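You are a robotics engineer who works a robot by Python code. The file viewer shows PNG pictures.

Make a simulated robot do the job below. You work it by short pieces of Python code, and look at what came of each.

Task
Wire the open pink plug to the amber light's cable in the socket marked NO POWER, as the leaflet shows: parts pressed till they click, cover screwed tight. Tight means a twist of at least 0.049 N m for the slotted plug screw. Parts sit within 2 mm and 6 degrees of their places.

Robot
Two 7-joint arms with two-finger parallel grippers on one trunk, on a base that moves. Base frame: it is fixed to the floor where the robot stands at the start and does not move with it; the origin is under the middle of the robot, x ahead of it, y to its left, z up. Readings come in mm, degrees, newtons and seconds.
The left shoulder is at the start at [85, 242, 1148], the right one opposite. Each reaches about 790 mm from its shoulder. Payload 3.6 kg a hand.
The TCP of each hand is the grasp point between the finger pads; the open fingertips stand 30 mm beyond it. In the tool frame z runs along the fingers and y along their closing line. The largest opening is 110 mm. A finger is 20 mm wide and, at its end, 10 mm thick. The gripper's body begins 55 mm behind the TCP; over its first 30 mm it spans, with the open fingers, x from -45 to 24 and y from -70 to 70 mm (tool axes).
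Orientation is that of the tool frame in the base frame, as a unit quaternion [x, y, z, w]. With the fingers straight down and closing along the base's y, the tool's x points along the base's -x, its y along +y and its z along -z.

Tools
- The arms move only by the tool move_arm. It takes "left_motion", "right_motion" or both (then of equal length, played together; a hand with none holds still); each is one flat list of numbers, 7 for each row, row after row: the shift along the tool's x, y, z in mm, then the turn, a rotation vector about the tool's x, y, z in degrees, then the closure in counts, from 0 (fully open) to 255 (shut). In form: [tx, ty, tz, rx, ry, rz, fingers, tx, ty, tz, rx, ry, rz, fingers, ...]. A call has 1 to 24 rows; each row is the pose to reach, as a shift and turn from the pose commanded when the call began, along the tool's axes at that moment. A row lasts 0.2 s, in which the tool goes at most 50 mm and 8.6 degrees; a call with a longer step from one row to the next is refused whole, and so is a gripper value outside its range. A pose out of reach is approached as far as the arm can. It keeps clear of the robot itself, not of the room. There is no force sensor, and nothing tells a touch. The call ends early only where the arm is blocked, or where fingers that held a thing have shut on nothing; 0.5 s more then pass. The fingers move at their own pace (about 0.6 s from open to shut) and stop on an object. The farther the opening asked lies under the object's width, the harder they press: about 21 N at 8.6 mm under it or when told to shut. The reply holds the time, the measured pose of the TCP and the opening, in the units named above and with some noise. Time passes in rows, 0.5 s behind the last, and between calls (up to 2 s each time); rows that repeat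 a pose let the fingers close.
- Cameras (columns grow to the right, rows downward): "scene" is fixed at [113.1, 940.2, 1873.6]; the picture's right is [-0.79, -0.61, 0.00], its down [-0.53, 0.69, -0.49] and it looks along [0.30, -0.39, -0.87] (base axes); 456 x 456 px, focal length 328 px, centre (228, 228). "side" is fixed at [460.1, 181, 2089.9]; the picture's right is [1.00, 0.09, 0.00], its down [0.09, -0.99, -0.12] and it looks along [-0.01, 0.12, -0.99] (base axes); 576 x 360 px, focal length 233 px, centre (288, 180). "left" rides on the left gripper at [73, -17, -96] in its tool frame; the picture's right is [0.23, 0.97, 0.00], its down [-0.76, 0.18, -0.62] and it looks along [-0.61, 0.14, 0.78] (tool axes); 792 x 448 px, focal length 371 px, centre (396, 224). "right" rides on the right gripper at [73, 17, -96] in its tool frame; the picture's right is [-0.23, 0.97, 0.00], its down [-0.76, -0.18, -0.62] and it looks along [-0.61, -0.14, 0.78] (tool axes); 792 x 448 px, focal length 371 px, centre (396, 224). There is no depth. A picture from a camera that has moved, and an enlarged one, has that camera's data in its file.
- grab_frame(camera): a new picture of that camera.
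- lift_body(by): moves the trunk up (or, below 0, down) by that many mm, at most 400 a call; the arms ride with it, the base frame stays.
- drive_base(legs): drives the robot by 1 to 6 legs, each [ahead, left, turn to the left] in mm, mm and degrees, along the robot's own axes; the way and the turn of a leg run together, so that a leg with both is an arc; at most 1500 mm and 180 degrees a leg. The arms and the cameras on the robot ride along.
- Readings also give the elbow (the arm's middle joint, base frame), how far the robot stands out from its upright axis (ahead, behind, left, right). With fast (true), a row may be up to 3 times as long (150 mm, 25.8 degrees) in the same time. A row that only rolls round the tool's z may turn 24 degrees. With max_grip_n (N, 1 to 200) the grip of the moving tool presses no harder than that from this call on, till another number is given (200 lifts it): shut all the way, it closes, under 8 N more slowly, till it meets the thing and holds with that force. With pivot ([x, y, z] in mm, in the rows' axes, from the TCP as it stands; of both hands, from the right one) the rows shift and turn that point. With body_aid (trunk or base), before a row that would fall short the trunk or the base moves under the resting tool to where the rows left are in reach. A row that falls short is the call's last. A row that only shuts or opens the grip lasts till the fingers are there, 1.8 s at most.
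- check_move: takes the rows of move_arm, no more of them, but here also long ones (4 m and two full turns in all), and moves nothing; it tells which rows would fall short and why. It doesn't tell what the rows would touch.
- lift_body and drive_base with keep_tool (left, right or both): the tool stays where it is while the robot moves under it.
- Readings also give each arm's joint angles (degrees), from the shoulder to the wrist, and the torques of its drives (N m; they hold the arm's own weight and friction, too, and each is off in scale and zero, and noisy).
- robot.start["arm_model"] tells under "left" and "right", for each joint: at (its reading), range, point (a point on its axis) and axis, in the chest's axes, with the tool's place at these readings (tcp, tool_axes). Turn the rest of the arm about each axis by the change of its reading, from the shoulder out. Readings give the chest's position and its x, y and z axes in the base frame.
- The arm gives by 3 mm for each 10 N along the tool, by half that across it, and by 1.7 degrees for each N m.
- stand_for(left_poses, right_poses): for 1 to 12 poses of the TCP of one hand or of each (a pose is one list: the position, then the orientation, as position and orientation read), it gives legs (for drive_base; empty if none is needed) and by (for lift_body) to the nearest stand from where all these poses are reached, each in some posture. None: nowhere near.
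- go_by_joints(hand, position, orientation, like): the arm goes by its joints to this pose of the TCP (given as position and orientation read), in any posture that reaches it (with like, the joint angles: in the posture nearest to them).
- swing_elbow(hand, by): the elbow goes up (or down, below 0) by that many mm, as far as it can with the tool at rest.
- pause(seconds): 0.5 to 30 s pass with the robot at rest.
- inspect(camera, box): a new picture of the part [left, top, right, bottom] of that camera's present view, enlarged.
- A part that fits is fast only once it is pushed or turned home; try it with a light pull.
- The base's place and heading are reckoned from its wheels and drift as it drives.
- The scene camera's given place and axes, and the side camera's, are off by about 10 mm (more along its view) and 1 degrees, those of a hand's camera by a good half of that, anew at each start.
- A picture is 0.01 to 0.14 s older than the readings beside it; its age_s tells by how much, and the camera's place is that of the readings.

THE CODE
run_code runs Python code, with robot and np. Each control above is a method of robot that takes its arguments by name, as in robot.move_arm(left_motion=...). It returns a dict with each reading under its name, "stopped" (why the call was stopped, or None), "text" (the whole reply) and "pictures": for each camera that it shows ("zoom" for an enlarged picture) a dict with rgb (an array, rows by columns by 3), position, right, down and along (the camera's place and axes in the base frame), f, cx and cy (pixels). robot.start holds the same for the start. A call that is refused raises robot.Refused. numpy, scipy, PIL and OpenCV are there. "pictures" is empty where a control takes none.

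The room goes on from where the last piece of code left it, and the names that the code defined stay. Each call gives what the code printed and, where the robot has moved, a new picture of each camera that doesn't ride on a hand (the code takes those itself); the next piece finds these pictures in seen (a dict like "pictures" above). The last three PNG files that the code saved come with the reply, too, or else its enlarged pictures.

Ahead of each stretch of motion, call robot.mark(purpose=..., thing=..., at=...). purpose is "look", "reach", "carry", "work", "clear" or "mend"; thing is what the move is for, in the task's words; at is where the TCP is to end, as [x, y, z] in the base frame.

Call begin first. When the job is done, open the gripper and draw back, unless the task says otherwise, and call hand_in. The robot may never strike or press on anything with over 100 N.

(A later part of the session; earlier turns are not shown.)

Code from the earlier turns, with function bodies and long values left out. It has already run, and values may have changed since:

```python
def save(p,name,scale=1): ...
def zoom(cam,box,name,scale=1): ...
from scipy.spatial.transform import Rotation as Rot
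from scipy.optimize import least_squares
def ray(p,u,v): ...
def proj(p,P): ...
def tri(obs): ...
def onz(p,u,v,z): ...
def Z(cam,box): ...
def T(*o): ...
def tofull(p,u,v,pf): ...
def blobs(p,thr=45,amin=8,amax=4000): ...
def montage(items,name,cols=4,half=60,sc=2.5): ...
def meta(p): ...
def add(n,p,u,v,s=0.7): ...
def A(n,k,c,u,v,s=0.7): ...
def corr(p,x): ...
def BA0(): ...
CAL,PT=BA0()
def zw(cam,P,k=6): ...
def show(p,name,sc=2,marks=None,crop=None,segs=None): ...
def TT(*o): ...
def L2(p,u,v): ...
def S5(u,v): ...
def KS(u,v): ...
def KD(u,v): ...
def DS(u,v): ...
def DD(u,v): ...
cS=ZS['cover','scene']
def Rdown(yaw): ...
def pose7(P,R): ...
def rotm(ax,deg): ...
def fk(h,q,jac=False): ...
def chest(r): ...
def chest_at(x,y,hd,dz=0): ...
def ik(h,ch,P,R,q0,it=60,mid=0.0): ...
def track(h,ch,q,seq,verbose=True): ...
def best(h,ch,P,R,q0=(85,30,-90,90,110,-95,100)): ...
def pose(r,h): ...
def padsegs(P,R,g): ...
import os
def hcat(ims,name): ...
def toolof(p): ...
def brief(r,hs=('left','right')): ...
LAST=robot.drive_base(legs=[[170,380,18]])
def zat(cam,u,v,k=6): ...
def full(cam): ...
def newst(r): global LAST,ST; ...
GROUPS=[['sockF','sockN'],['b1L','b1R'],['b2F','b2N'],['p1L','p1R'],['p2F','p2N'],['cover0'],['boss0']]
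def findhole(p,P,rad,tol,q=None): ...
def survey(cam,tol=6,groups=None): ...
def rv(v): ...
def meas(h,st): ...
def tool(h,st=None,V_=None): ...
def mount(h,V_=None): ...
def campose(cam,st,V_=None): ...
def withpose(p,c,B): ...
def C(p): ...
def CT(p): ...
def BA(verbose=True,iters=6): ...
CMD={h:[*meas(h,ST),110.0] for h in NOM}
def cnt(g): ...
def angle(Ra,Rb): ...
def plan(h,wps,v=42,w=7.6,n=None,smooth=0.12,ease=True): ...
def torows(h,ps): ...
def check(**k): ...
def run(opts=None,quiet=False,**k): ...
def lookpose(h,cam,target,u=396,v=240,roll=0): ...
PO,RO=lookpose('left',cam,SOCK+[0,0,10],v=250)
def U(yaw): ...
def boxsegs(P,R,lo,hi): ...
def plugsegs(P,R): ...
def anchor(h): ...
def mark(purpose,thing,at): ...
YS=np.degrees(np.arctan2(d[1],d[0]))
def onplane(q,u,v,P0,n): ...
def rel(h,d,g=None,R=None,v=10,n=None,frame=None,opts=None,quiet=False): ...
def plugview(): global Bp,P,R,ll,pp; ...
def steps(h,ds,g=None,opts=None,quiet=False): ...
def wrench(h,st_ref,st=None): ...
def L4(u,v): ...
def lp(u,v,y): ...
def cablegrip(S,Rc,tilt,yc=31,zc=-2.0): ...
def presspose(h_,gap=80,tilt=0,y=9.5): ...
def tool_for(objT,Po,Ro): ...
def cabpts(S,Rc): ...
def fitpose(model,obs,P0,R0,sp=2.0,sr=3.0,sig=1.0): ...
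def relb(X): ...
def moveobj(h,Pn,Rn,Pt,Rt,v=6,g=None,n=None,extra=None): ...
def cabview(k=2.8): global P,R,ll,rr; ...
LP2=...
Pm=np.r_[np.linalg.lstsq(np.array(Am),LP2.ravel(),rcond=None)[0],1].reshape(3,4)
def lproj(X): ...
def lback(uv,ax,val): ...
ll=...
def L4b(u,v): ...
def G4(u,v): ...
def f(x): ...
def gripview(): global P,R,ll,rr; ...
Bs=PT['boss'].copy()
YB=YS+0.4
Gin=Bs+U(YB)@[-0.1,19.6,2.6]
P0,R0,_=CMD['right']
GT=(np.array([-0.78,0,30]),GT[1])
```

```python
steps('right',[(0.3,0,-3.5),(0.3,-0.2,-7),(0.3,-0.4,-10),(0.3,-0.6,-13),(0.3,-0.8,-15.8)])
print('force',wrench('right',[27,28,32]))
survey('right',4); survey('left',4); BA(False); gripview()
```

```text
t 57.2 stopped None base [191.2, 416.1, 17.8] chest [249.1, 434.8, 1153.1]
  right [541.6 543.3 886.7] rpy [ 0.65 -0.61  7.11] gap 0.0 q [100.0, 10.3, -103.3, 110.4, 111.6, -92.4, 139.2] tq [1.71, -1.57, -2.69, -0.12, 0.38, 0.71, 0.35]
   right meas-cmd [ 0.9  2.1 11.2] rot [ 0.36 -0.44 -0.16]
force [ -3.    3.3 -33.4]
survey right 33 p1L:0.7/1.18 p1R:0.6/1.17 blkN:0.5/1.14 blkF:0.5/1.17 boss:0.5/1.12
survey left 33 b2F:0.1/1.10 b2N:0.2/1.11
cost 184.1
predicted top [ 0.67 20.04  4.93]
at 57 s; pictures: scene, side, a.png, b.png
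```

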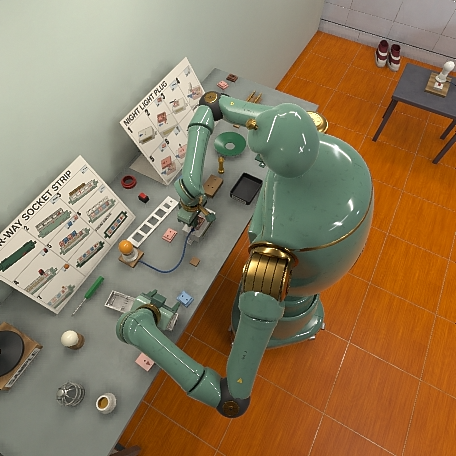

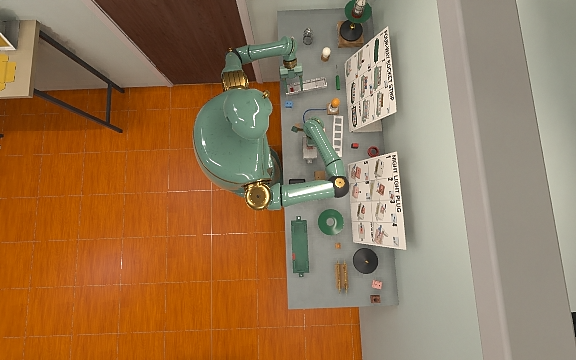

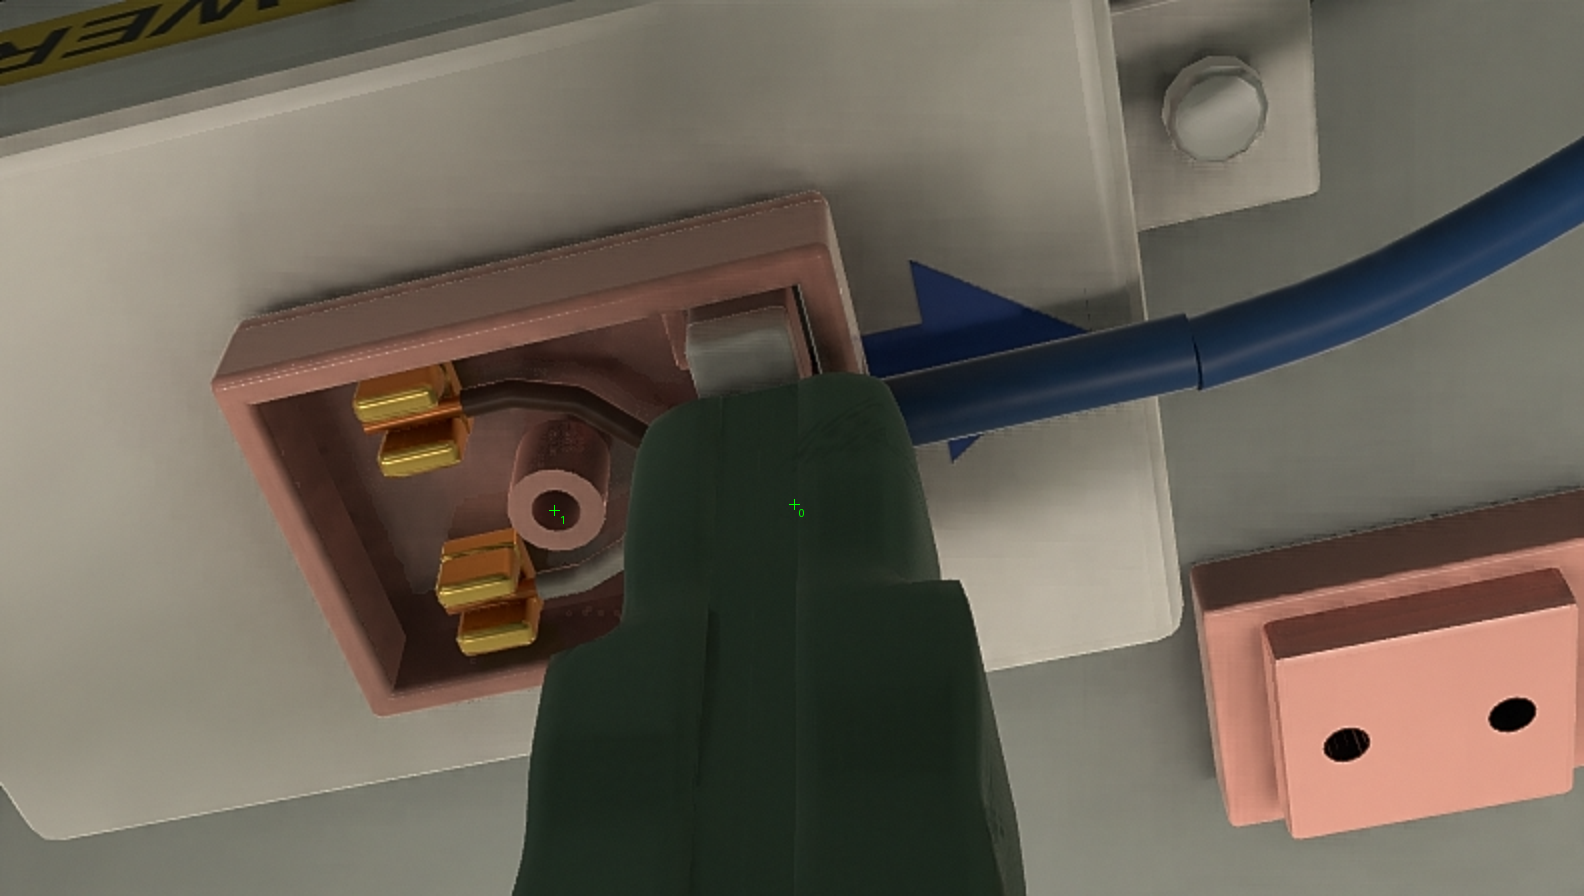

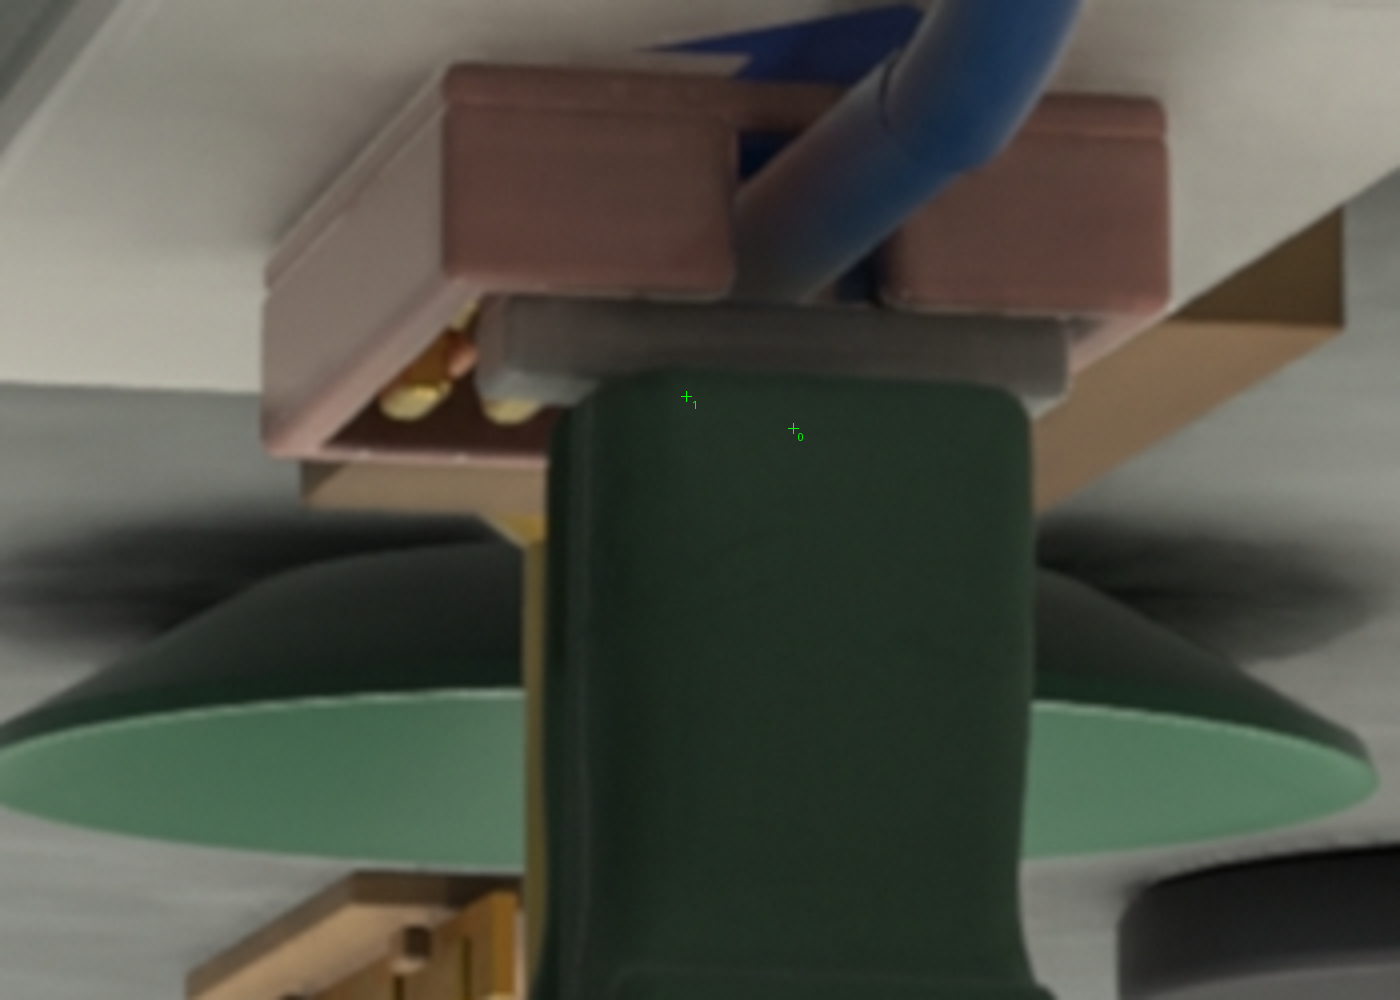

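```python
import glob
fs=sorted(glob.glob('*_zoom.png')); print(len(fs),fs[:3],fs[-3:]); print([f for f in os.listdir('.') if 'zoom' not in f][:20])
def fitleaf():
    def model(x):
        W,t,y0,y1,H=17.85,x[11],x[12],x[13],x[14]
        return np.array([(W,y0,0),(-W,y0,0),(W,y0,-H),(-W,y0,-H),(-W,y1,-H),(-W,y1,0),(0,0,0),(W-t,y0+t,0),(-W+t,y0+t,0),(-3.9,y1,0),(3.9,y1,0),(-W+t,y1-t,0)])
    def f(x):
        w=np.c_[model(x),np.ones(12)]@np.r_[x[:11],1].reshape(3,4).T
        return np.r_[(w[:,:2]/w[:,2:]-LP2).ravel(),(x[14]-10.9)*50,(x[13]-x[12]-49.6)*50]
    s=least_squares(f,np.r_[Pm.ravel()[:11],2.5,-22.5,26.9,10.9],x_scale='jac'); print(s.x[11:],s.fun.round(1)); return np.r_[s.x[:11],1].reshape(3,4)
Pm=fitleaf()
print('sheath front',lback((478,457),0,0),'sheath mid',lback((546.5,596),0,0),'rear',lback((633.5,795),0,0))
print('tip F',lback((273,232),0,9.5),'tip N',lback((472,220),0,-9.5))
print('floor corner',lback((232,181),0,15.0),'clip base',lback((351,209),0,5.7),lback((383,278),0,5.7))
print('grip top',lback((567,512),0,-13.75),lback((594,578),0,-13.75))
```

```text
0 [] []
['now.json', '.link', '.new', 'a.png', '.mark', 'c.png', '.shown', 'printed.txt', 'pics', 'b.png']
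[  2.93  -22.699  26.9    10.9  ] [ 1.7 -0.4 -1.2  1.  -1.1  0.7  2.2  0.  -1.  -0.8  1.1 -0.2 -1.4  0.6 -0.5 -0.7 -0.3 -1.   3.7  0.  -1.2  0.3 -2.2  0.5 -0.  -0. ]
sheath front [ 0.   11.65 -3.73] sheath mid [ 0.   28.09 -4.26] rear [ 0.   52.77 -3.93]
tip F [  9.5  -12.76  -4.07] tip N [ -9.5 -13.1  -3.9]
floor corner [ 15.   -15.87  -8.13] clip base [  5.7  -12.77  -8.09] [ 5.7  -5.72 -8.13]
grip top [-13.75  15.58   3.54] [-13.75  23.34   3.75]
at 57 s; pictures: none, as the robot has not moved
```

```python
P0,R0,_=CMD['right']; dy=U(YS)@[-0.3,0.4,0]
run(right=[(P0+[0,0,8]+dy,R0,0),(P0+[0,0,14.5]+dy,R0,0),(P0+[0,0,14.5]+dy,R0,16),(P0+[0,0,10.5]+dy,R0,16),(P0+[0,0,7.2]+dy,R0,16)],quiet=True)
P0,R0,_=CMD['right']
run(right=[(P0,R0,0)],opts=dict(max_grip_n=2.0))
print('force',wrench('right',[27,28,32]))
survey('right',4); survey('left',4); BA(False); gripview()
```

```text
right meas-cmd [ 1.7  2.3 -0.3] rot [-0.   -0.15 -0.11]
t 59.7 stopped None base [191.1, 416.1, 17.8] chest [252.6, 436.6, 1151.7]
  right [541.4 542.5 883.1] rpy [ 0.09 -0.35  7.22] gap 7.2 q [99.3, 10.3, -103.0, 110.3, 111.9, -93.3, 139.5] tq [11.78, -1.58, 6.46, -0.11, -0.27, 0.26, 0.39]
   right meas-cmd [0.6 1.1 0.2] rot [-0.24 -0.16 -0.07]
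force [-0.2  3.5 -2.4]
survey right 35 p1L:0.8/1.17 p1R:0.7/1.16 blkN:0.5/1.13 blkF:0.4/1.18
survey left 35 b2F:0.0/1.11 b2N:0.0/1.11
cost 186.3
predicted top [-0.45 19.09  1.5 ]
at 60 s; pictures: scene, side, a.png, b.png
```

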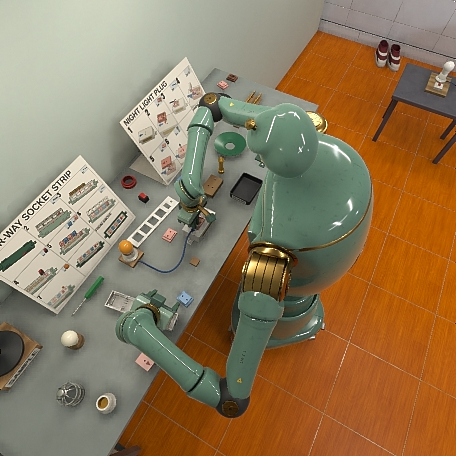

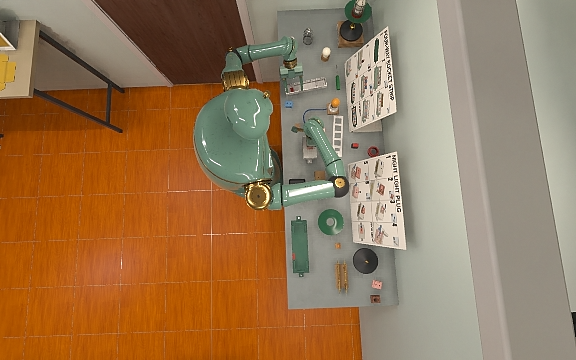

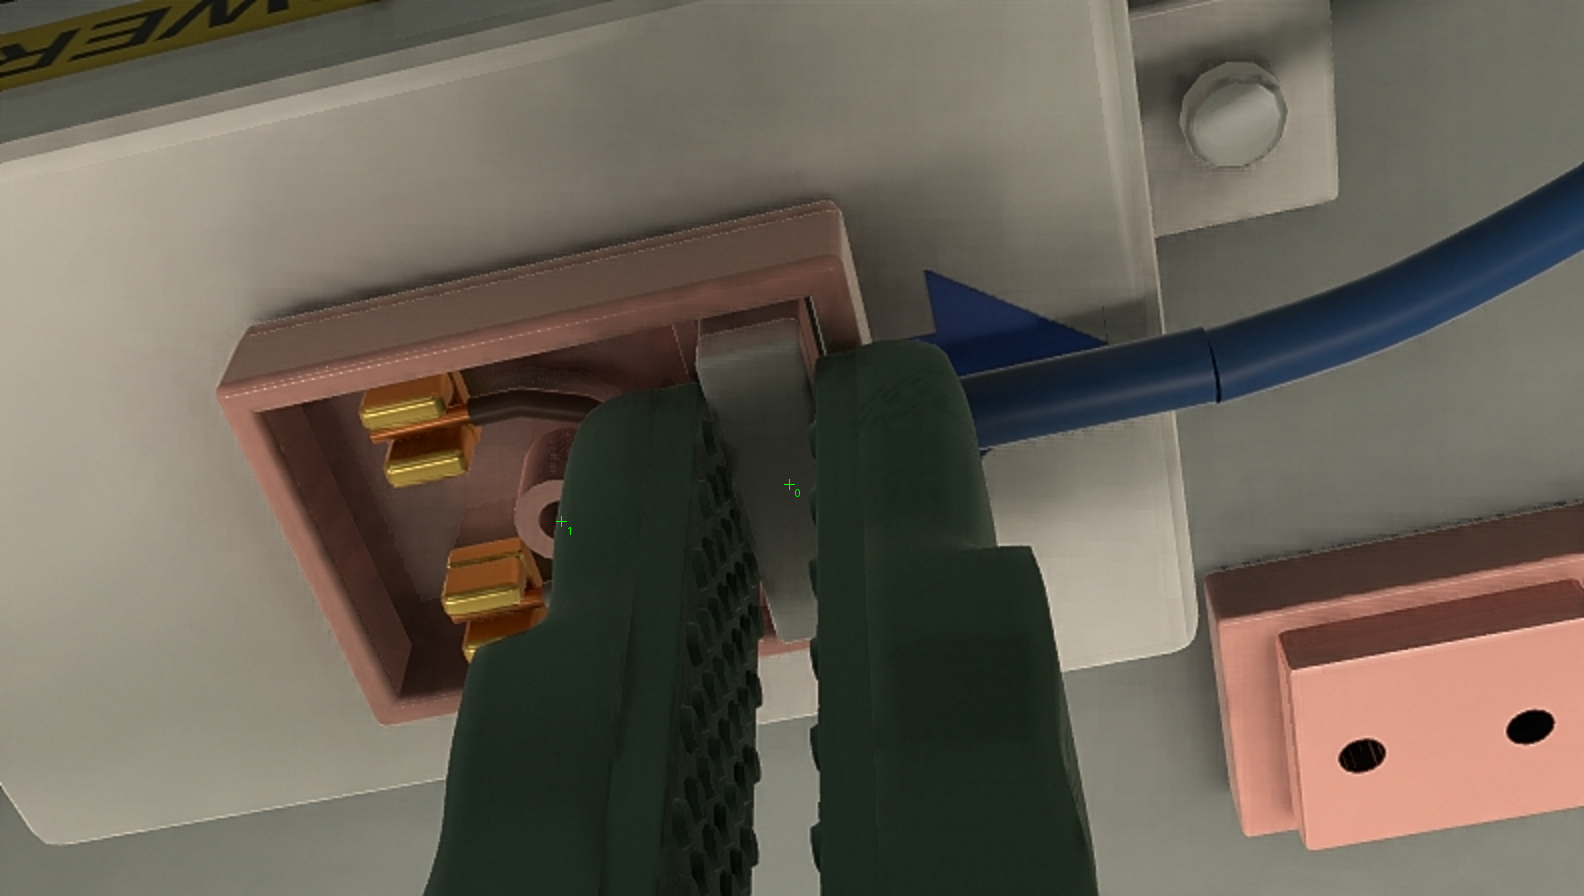

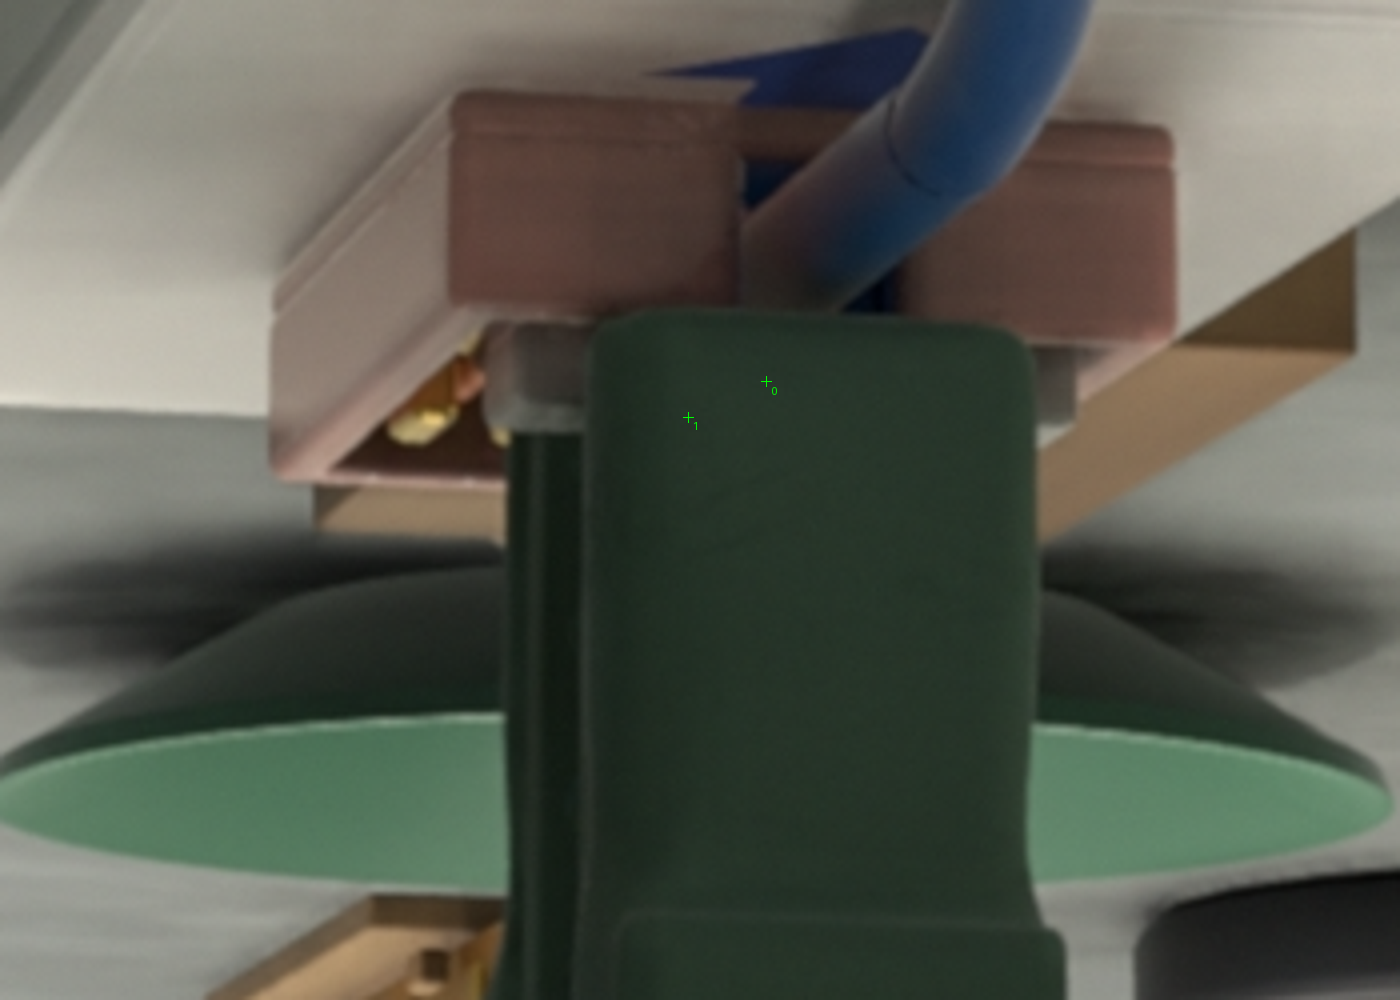

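```python
steps('right',[(0,0,1.5),(0,0,3.0)])
print('force',wrench('right',[27,28,32]))
survey('right',4); survey('left',4); BA(False); gripview()
```

```text
t 60.2 stopped None base [191.1, 416.2, 17.8] chest [252.9, 436.7, 1151.6]
  right [541.5 542.5 883.1] rpy [-0.01 -0.23  7.22] gap 7.2 q [99.4, 10.3, -103.0, 110.3, 112.0, -93.3, 139.5] tq [13.54, -0.97, 8.47, 0.2, -0.14, 0.3, 0.39]
   right meas-cmd [ 0.7  1.1 -2.8] rot [-0.31 -0.11 -0.06]
force [-0.6  2.8  4.6]
survey right 36 p1L:0.7/1.17 p1R:0.7/1.16 blkN:0.4/1.14 blkF:0.4/1.17
survey left 36 b2F:0.1/1.10 b2N:0.1/1.11
cost 188.7
predicted top [-0.4  19.14  1.55]
at 60 s; pictures: scene, side, a.png, b.png
```

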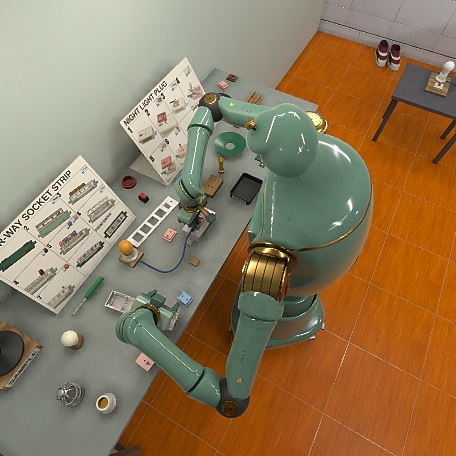

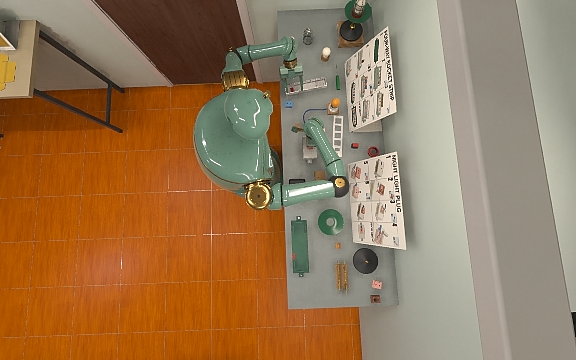

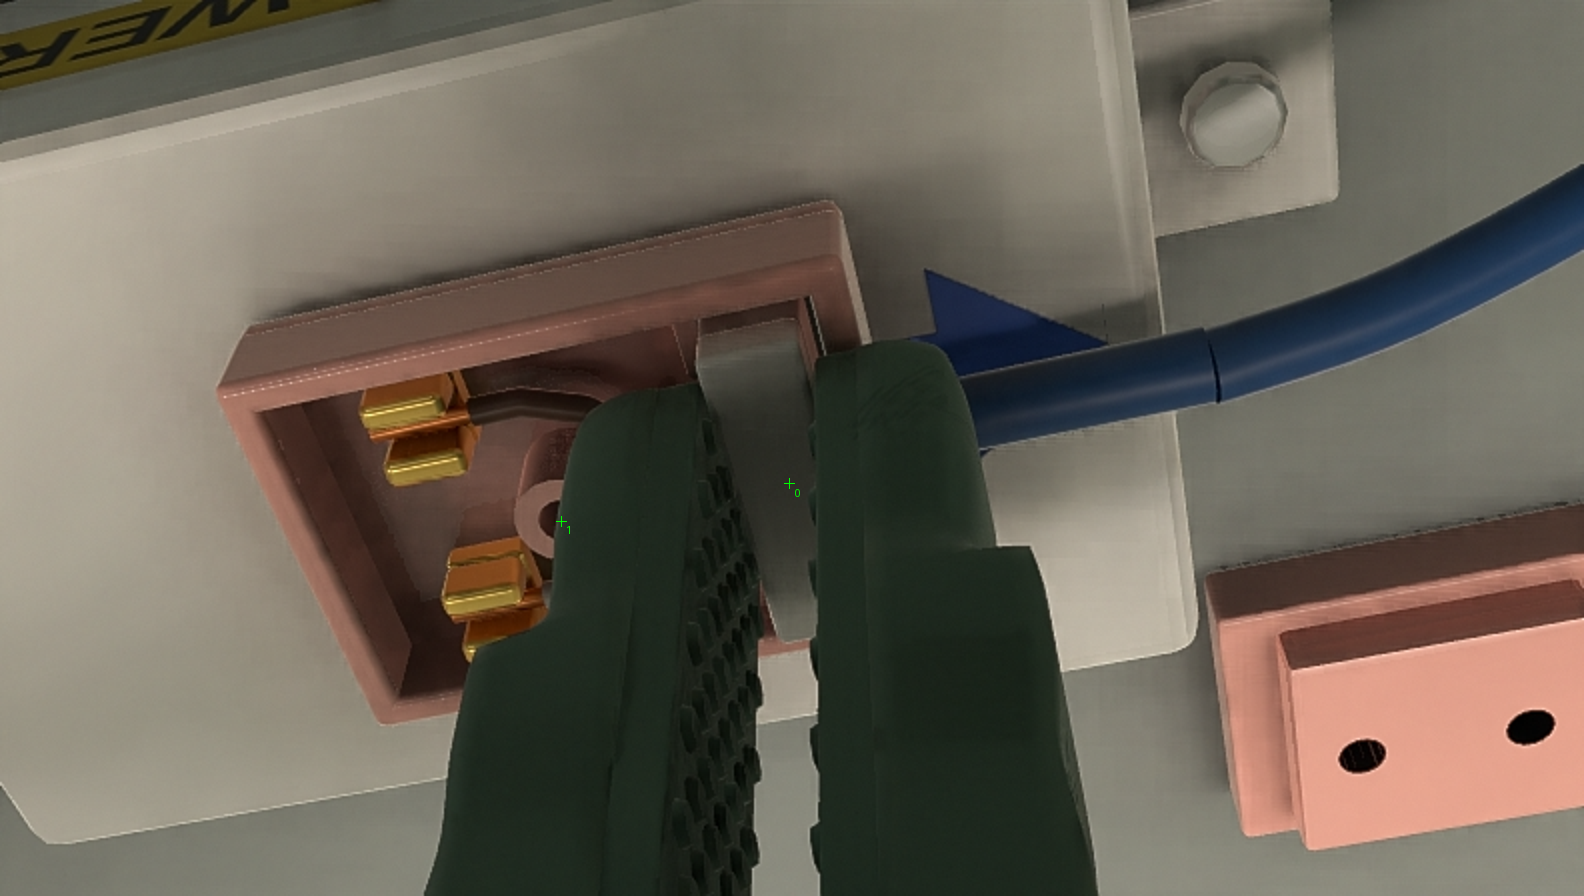

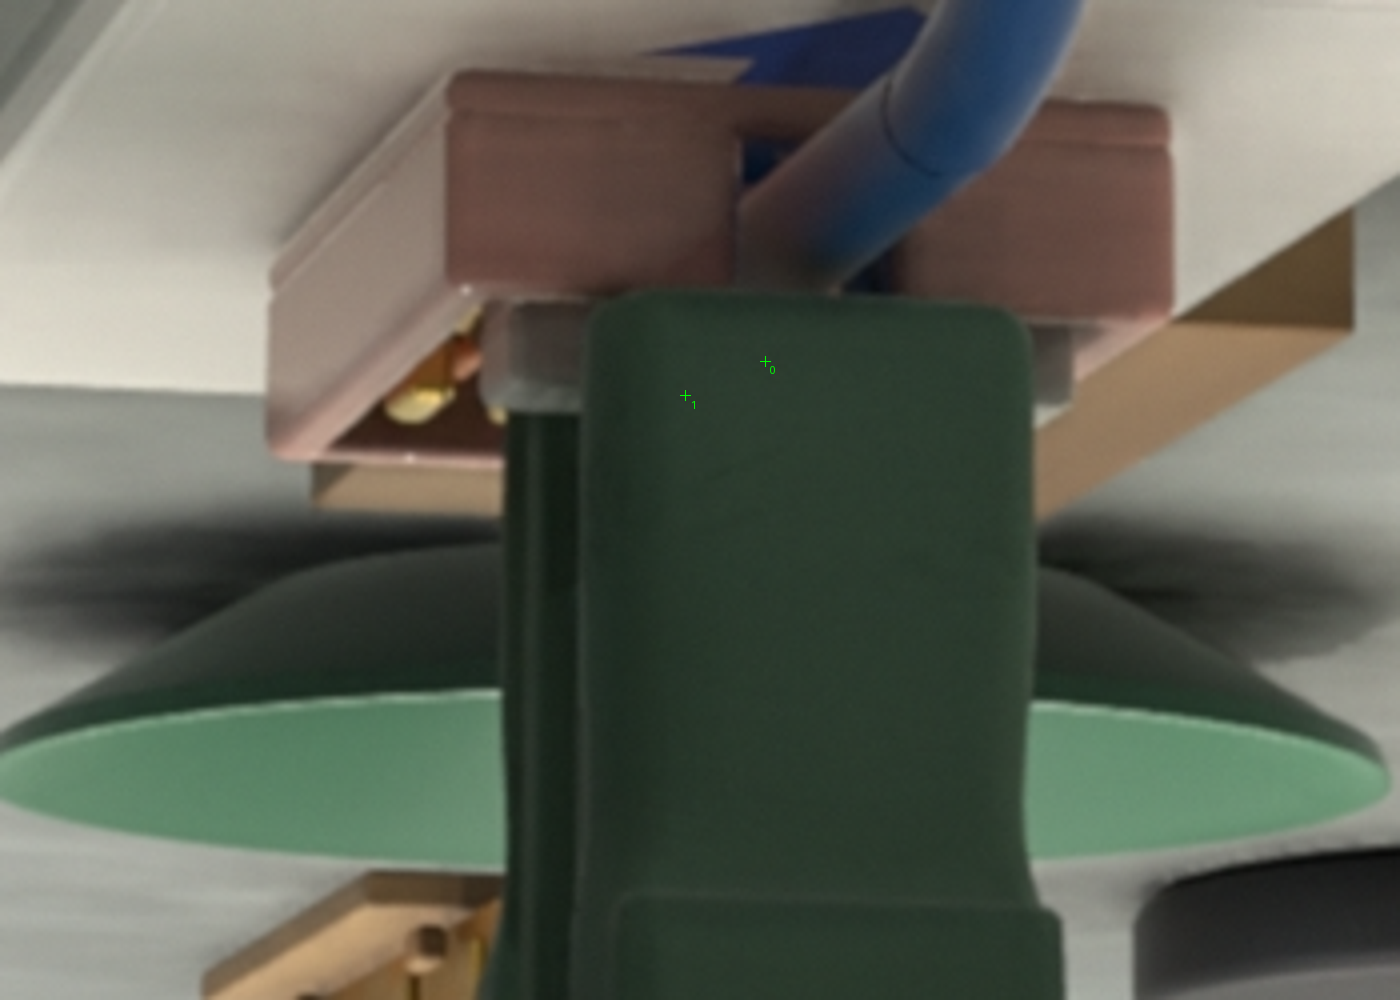

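```python
c0=PT['cover0']; cs=[onz(C(cS),166+uv[0]/2.5,167+uv[1]/2.5,c0[2]) for uv in [(123,5),(5,160),(241,219)]]
d=cs[2]-(cs[0]+cs[1])/2; d2=cs[1]-cs[0]; YV=(np.degrees(np.arctan2(d[1],d[0]))%360-90+np.degrees(np.arctan2(d2[1],d2[0])))/2; print(c0,YV)
cam=Bs+[300*np.cos(np.radians(-68)),300*np.sin(np.radians(-68)),105]
PR_,RR_=lookpose('right',cam,Bs+[0,0,8],v=235); print(PR_,PR_+RR_@[0,0,30])
P0,R0,_=CMD['right']
mark('clear','cord grip',PR_)
run(right=[(P0+[0,0,-2.2],R0,0),(P0+[0,0,-2.2],R0,20)],quiet=True)
anchor('right'); anchor('left'); P0=CMD['right'][0]
Gv=c0+U(YV)@[0,2,0]+[0,0,31.2-6.5]
pr_=plan('right',[(P0+[0,0,30],R0,30,18),(PR_,RR_,60)])
pl_=plan('left',[((CMD['left'][0]+Gv)/2*[1,1,0]+[0,0,915],Rot.from_matrix([RO,Rdown(YV-90)]).mean().as_matrix(),62),(Gv+[0,0,28],Rdown(YV-90),56)],n=len(pr_))
if check(left=pl_,right=pr_):
    mark('reach','cover',Gv)
    run(left=pl_,right=pr_,opts=dict(max_grip_n=200))
    survey('right',4); survey('left',4); BA(['cover0','boss'])
    c0=PT['cover0']; lv=zw('left',c0,2.5); show(lv,'a.png',2,segs=boxsegs(c0,U(YV),(-17.85,-22.6,-9.5),(17.85,26.9,0)))
    rr=zw('right',Bs,6); show(rr,'b.png',2,marks=[Bs])
```

```text
[387.94  980.479 809.251] 92.11945120469247
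[614.524 353.983 919.163] [608.656 368.507 893.577]
   right meas-cmd [ 1.5  2.  -0.2] rot [-0.37 -0.02 -0.1 ]
check: 19 rows every row is in reach
t 65.2 stopped None base [191.1, 416.2, 17.8] chest [252.0, 437.1, 1151.7]
  left [385.8 981.  862.8] rpy [0.   0.11 1.83] gap 58.1 q [-16.3, 76.1, 18.3, 114.7, 108.1, -105.4, 37.1] tq [4.59, 10.61, 6.91, 1.27, -0.11, 0.09, 0.05]
  right [615.4 352.3 919.7] rpy [ -8.44 -30.64 127.59] gap 60.0 q [77.0, 68.5, -77.0, 127.9, 118.2, -74.0, -33.2] tq [8.06, 2.39, 5.49, 1.03, 0.42, 0.25, 0.36]
   left meas-cmd [-0.1  0.4  0.1] rot [ 0.04  0.03 -0.17]
   right meas-cmd [ 0.7 -1.8  0.6] rot [ 0.28 -0.28  0.01]
survey right 38 b2F:1.5/0.96 b2N:1.5/1.02 blkN:1.5/1.14 blkF:1.5/1.14 boss:1.3/0.95
survey left 38 cover0:1.1/1.41
('m', 'left') [ 5.77  1.93 -0.97 -0.38  0.21 -0.23] +- [0.15 0.16 0.21 0.03 0.04 0.04]
('m', 'right') [ 5.12  1.98  3.14 -0.33 -0.05 -0.13] +- [0.16 0.16 0.2  0.04 0.05 0.04]
('p', 'cover0') [388.1  980.77 809.04] +- [0.54 0.35 1.16]
('p', 'boss') [545.36 523.6  851.36] +- [0.13 0.14 0.17]
('e', 'right', 38) [ 0.2  -0.45 -0.72 -0.04 -0.03 -0.01] +- [0.27 0.37 0.25 0.05 0.06 0.03]
('e', 'left', 38) [-0.2  -0.76 -0.2  -0.01  0.   -0.  ] +- [0.38 0.3  0.5  0.07 0.07 0.07]
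cost 197.0
at 65 s; pictures: scene, side, a.png, b.png
```

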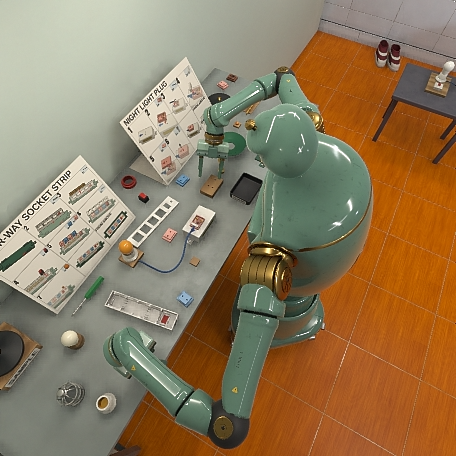

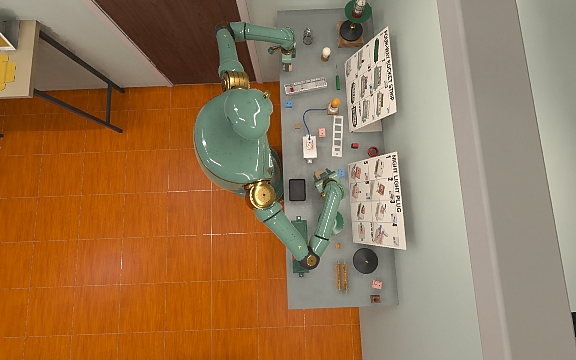

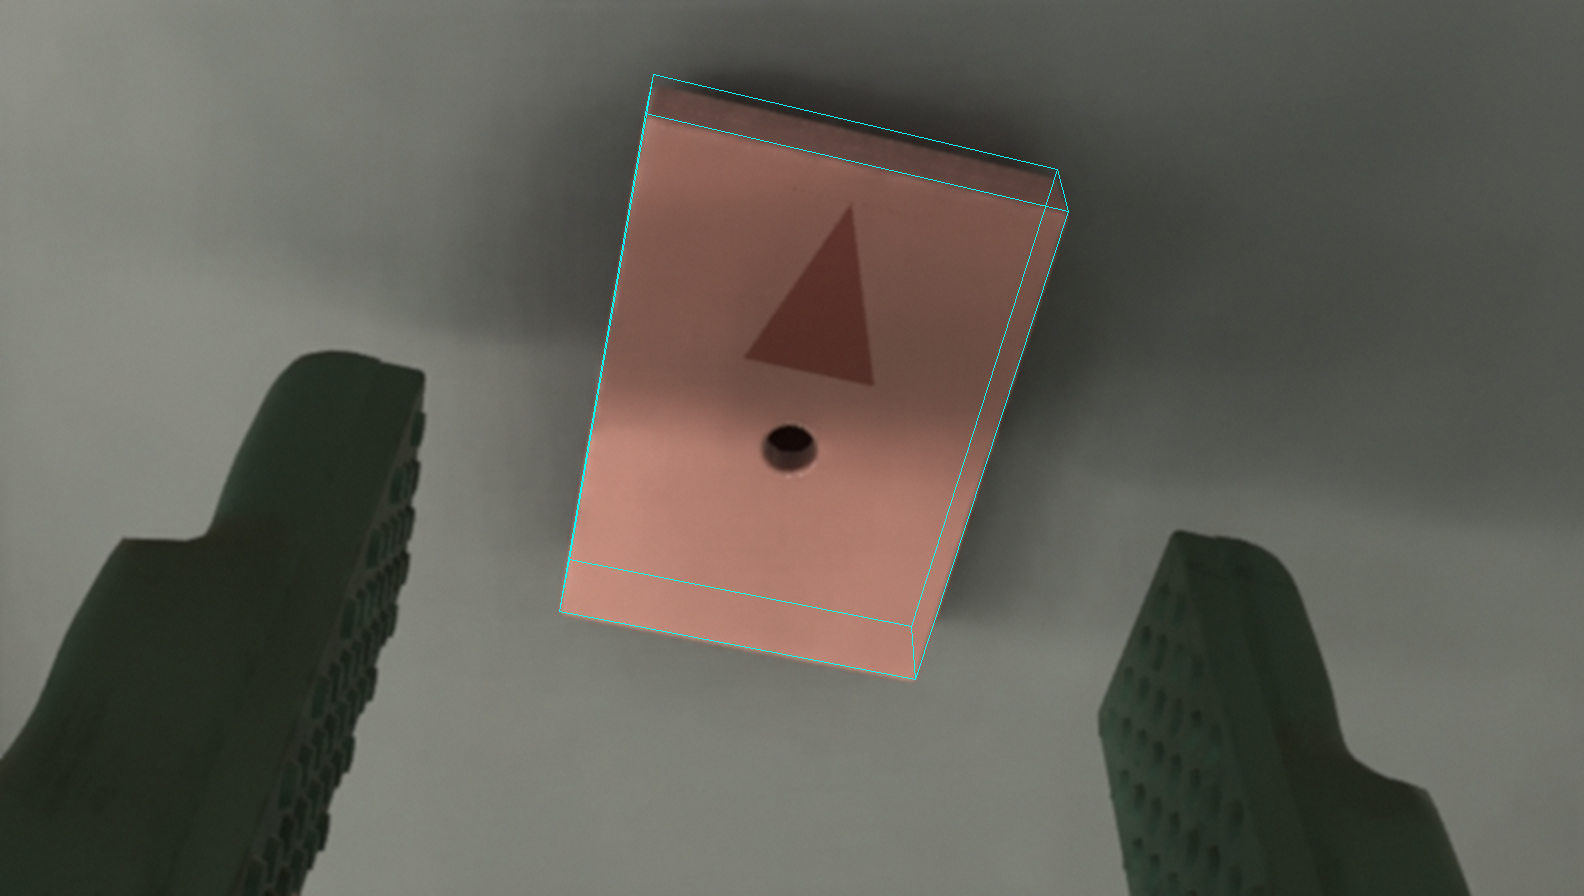

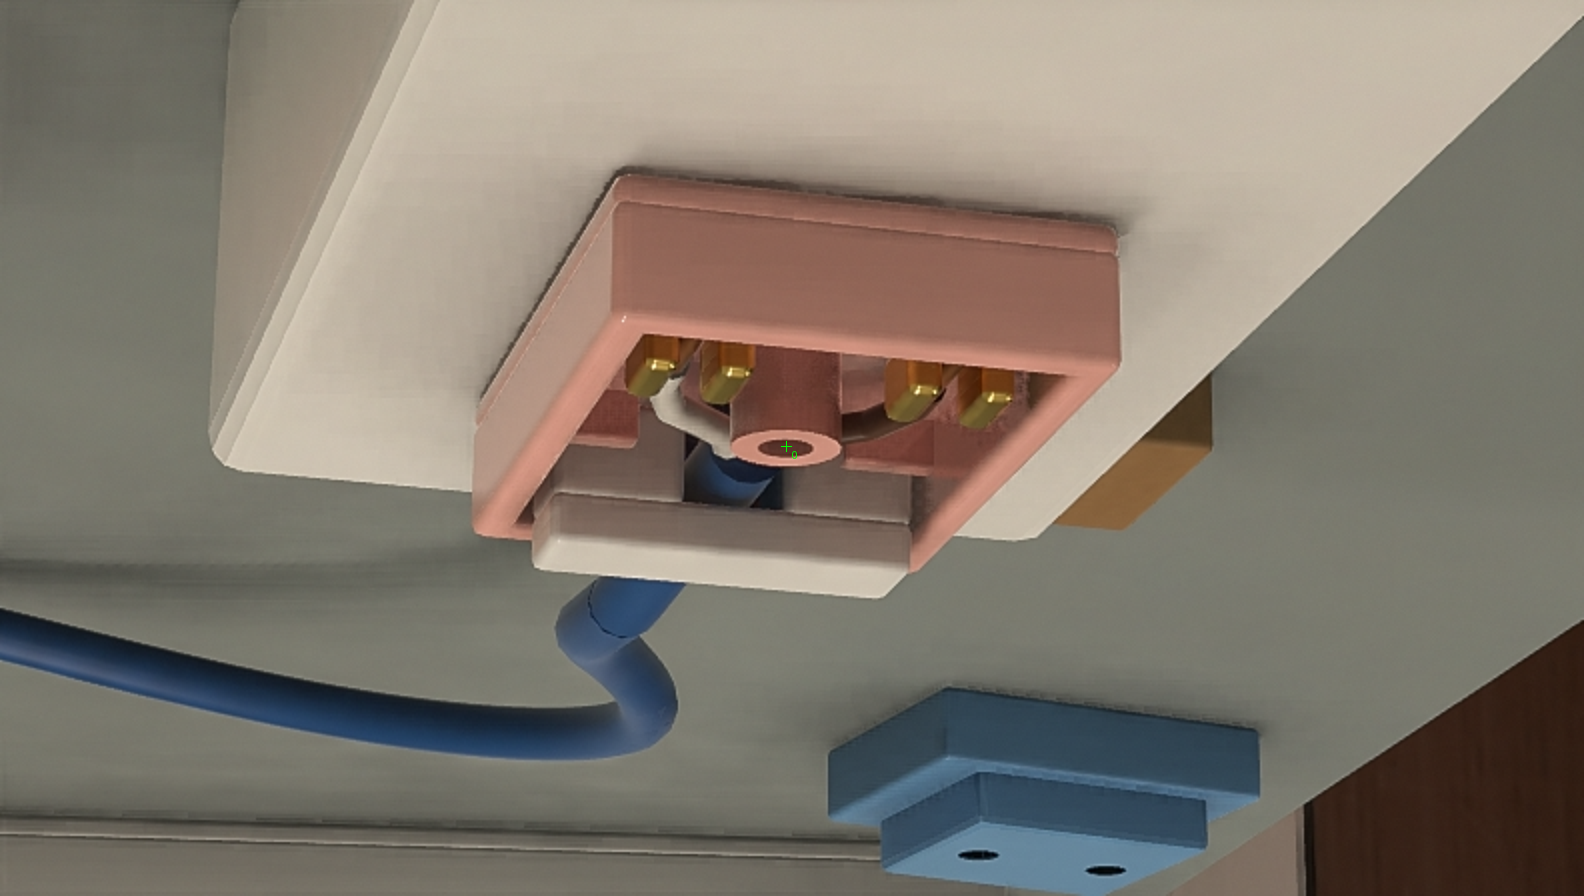

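```python
Bs=PT['boss'].copy(); rr_open=rr
anchor('left')
Gv=c0+U(YV)@[0,2,0]+[0,0,31-6.0]; Rv=Rdown(YV-90)
Hv=Bs+U(YB)@[0,2,9.5+25+16]
pa=plan('left',[(Gv,Rv,50)],v=12)
sv=list(CMD['left']); CMD['left']=[Gv,Rv,0]
wp=[(Gv+[0,0,35],Rv,0,18),([440,800,915],Rdown(-40),0),(Hv+U(YB)@[-5,25,14],Rdown(YB-90),0),(Hv,None,0,12)]
pb=plan('left',wp); CMD['left']=sv
if check(left=pa+pb):
    run(left=pa+[(Gv,Rv,0)])
    GROUPS.remove(['cover0']); P,R=tool('left'); print('cover top in tool',R.T@(c0-P))
    if 33<LAST['left_finger_gap']<37:
        mark('carry','cover',Hv-[0,0,16])
        anchor('left'); run(left=plan('left',wp))
survey('right',4); survey('left',4); BA(False)
VT=(np.array([-2,0,25.]),Rdown(-90).T)
def covview(sg=True):
    global P,R,rr,ll
    P,R=tool('left'); tp=P+R@VT[0]; print('predicted top',relb(tp),Rot.from_matrix(U(-YS)@R@VT[1]).as_rotvec(degrees=True)); s=boxsegs(tp,R@VT[1],(-17.85,-22.6,-9.5),(17.85,26.9,0)) if sg else None
    ll=zw('left',tp+[0,0,-8],2.2); show(ll,'a.png',2,marks=[tp,Bs],segs=s)
    rr=zw('right',Bs+[0,0,5],6); show(rr,'b.png',2,marks=[tp,Bs],segs=s)
covview()
```

```text
check: 22 rows every row is in reach
t 67.4 stopped None base [191.1, 416.2, 17.8] chest [251.7, 435.3, 1151.9]
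  left [385.1 980.4 835.3] rpy [-0.23  0.    2.06] gap 35.4 q [-11.0, 73.1, 10.2, 112.1, 103.2, -102.8, 34.4] tq [5.23, 11.12, 6.97, 1.76, -0.06, 0.04, 0.07]
   left meas-cmd [-0.6  0.1  0.7] rot [-0.3  -0.01 -0.01]
cover top in tool [-2.619  0.04  25.663]
t 71.6 stopped None base [191.1, 416.2, 17.8] chest [252.5, 436.6, 1151.5]
  left [542.4 526.  902.1] rpy [  0.01   0.16 -82.46] gap 35.4 q [73.6, 11.1, -75.1, 112.9, 121.1, -138.5, 47.4] tq [12.87, -2.16, 6.6, 2.1, 0.05, 0.07, 0.04]
   left meas-cmd [-1.8  0.4 -0.4] rot [ 0.18 -0.07  0.14]
survey right 40 b1L:1.0/1.16 blkN:0.8/1.14 blkF:0.8/1.15 boss:0.7/1.19
survey left 40 b1L:0.5/1.06 p1R:0.3/1.15
cost 202.4
predicted top [-1.24  0.51 24.62] [ 0.196 -0.077  0.56 ]
at 72 s; pictures: scene, side, a.png, b.png
```

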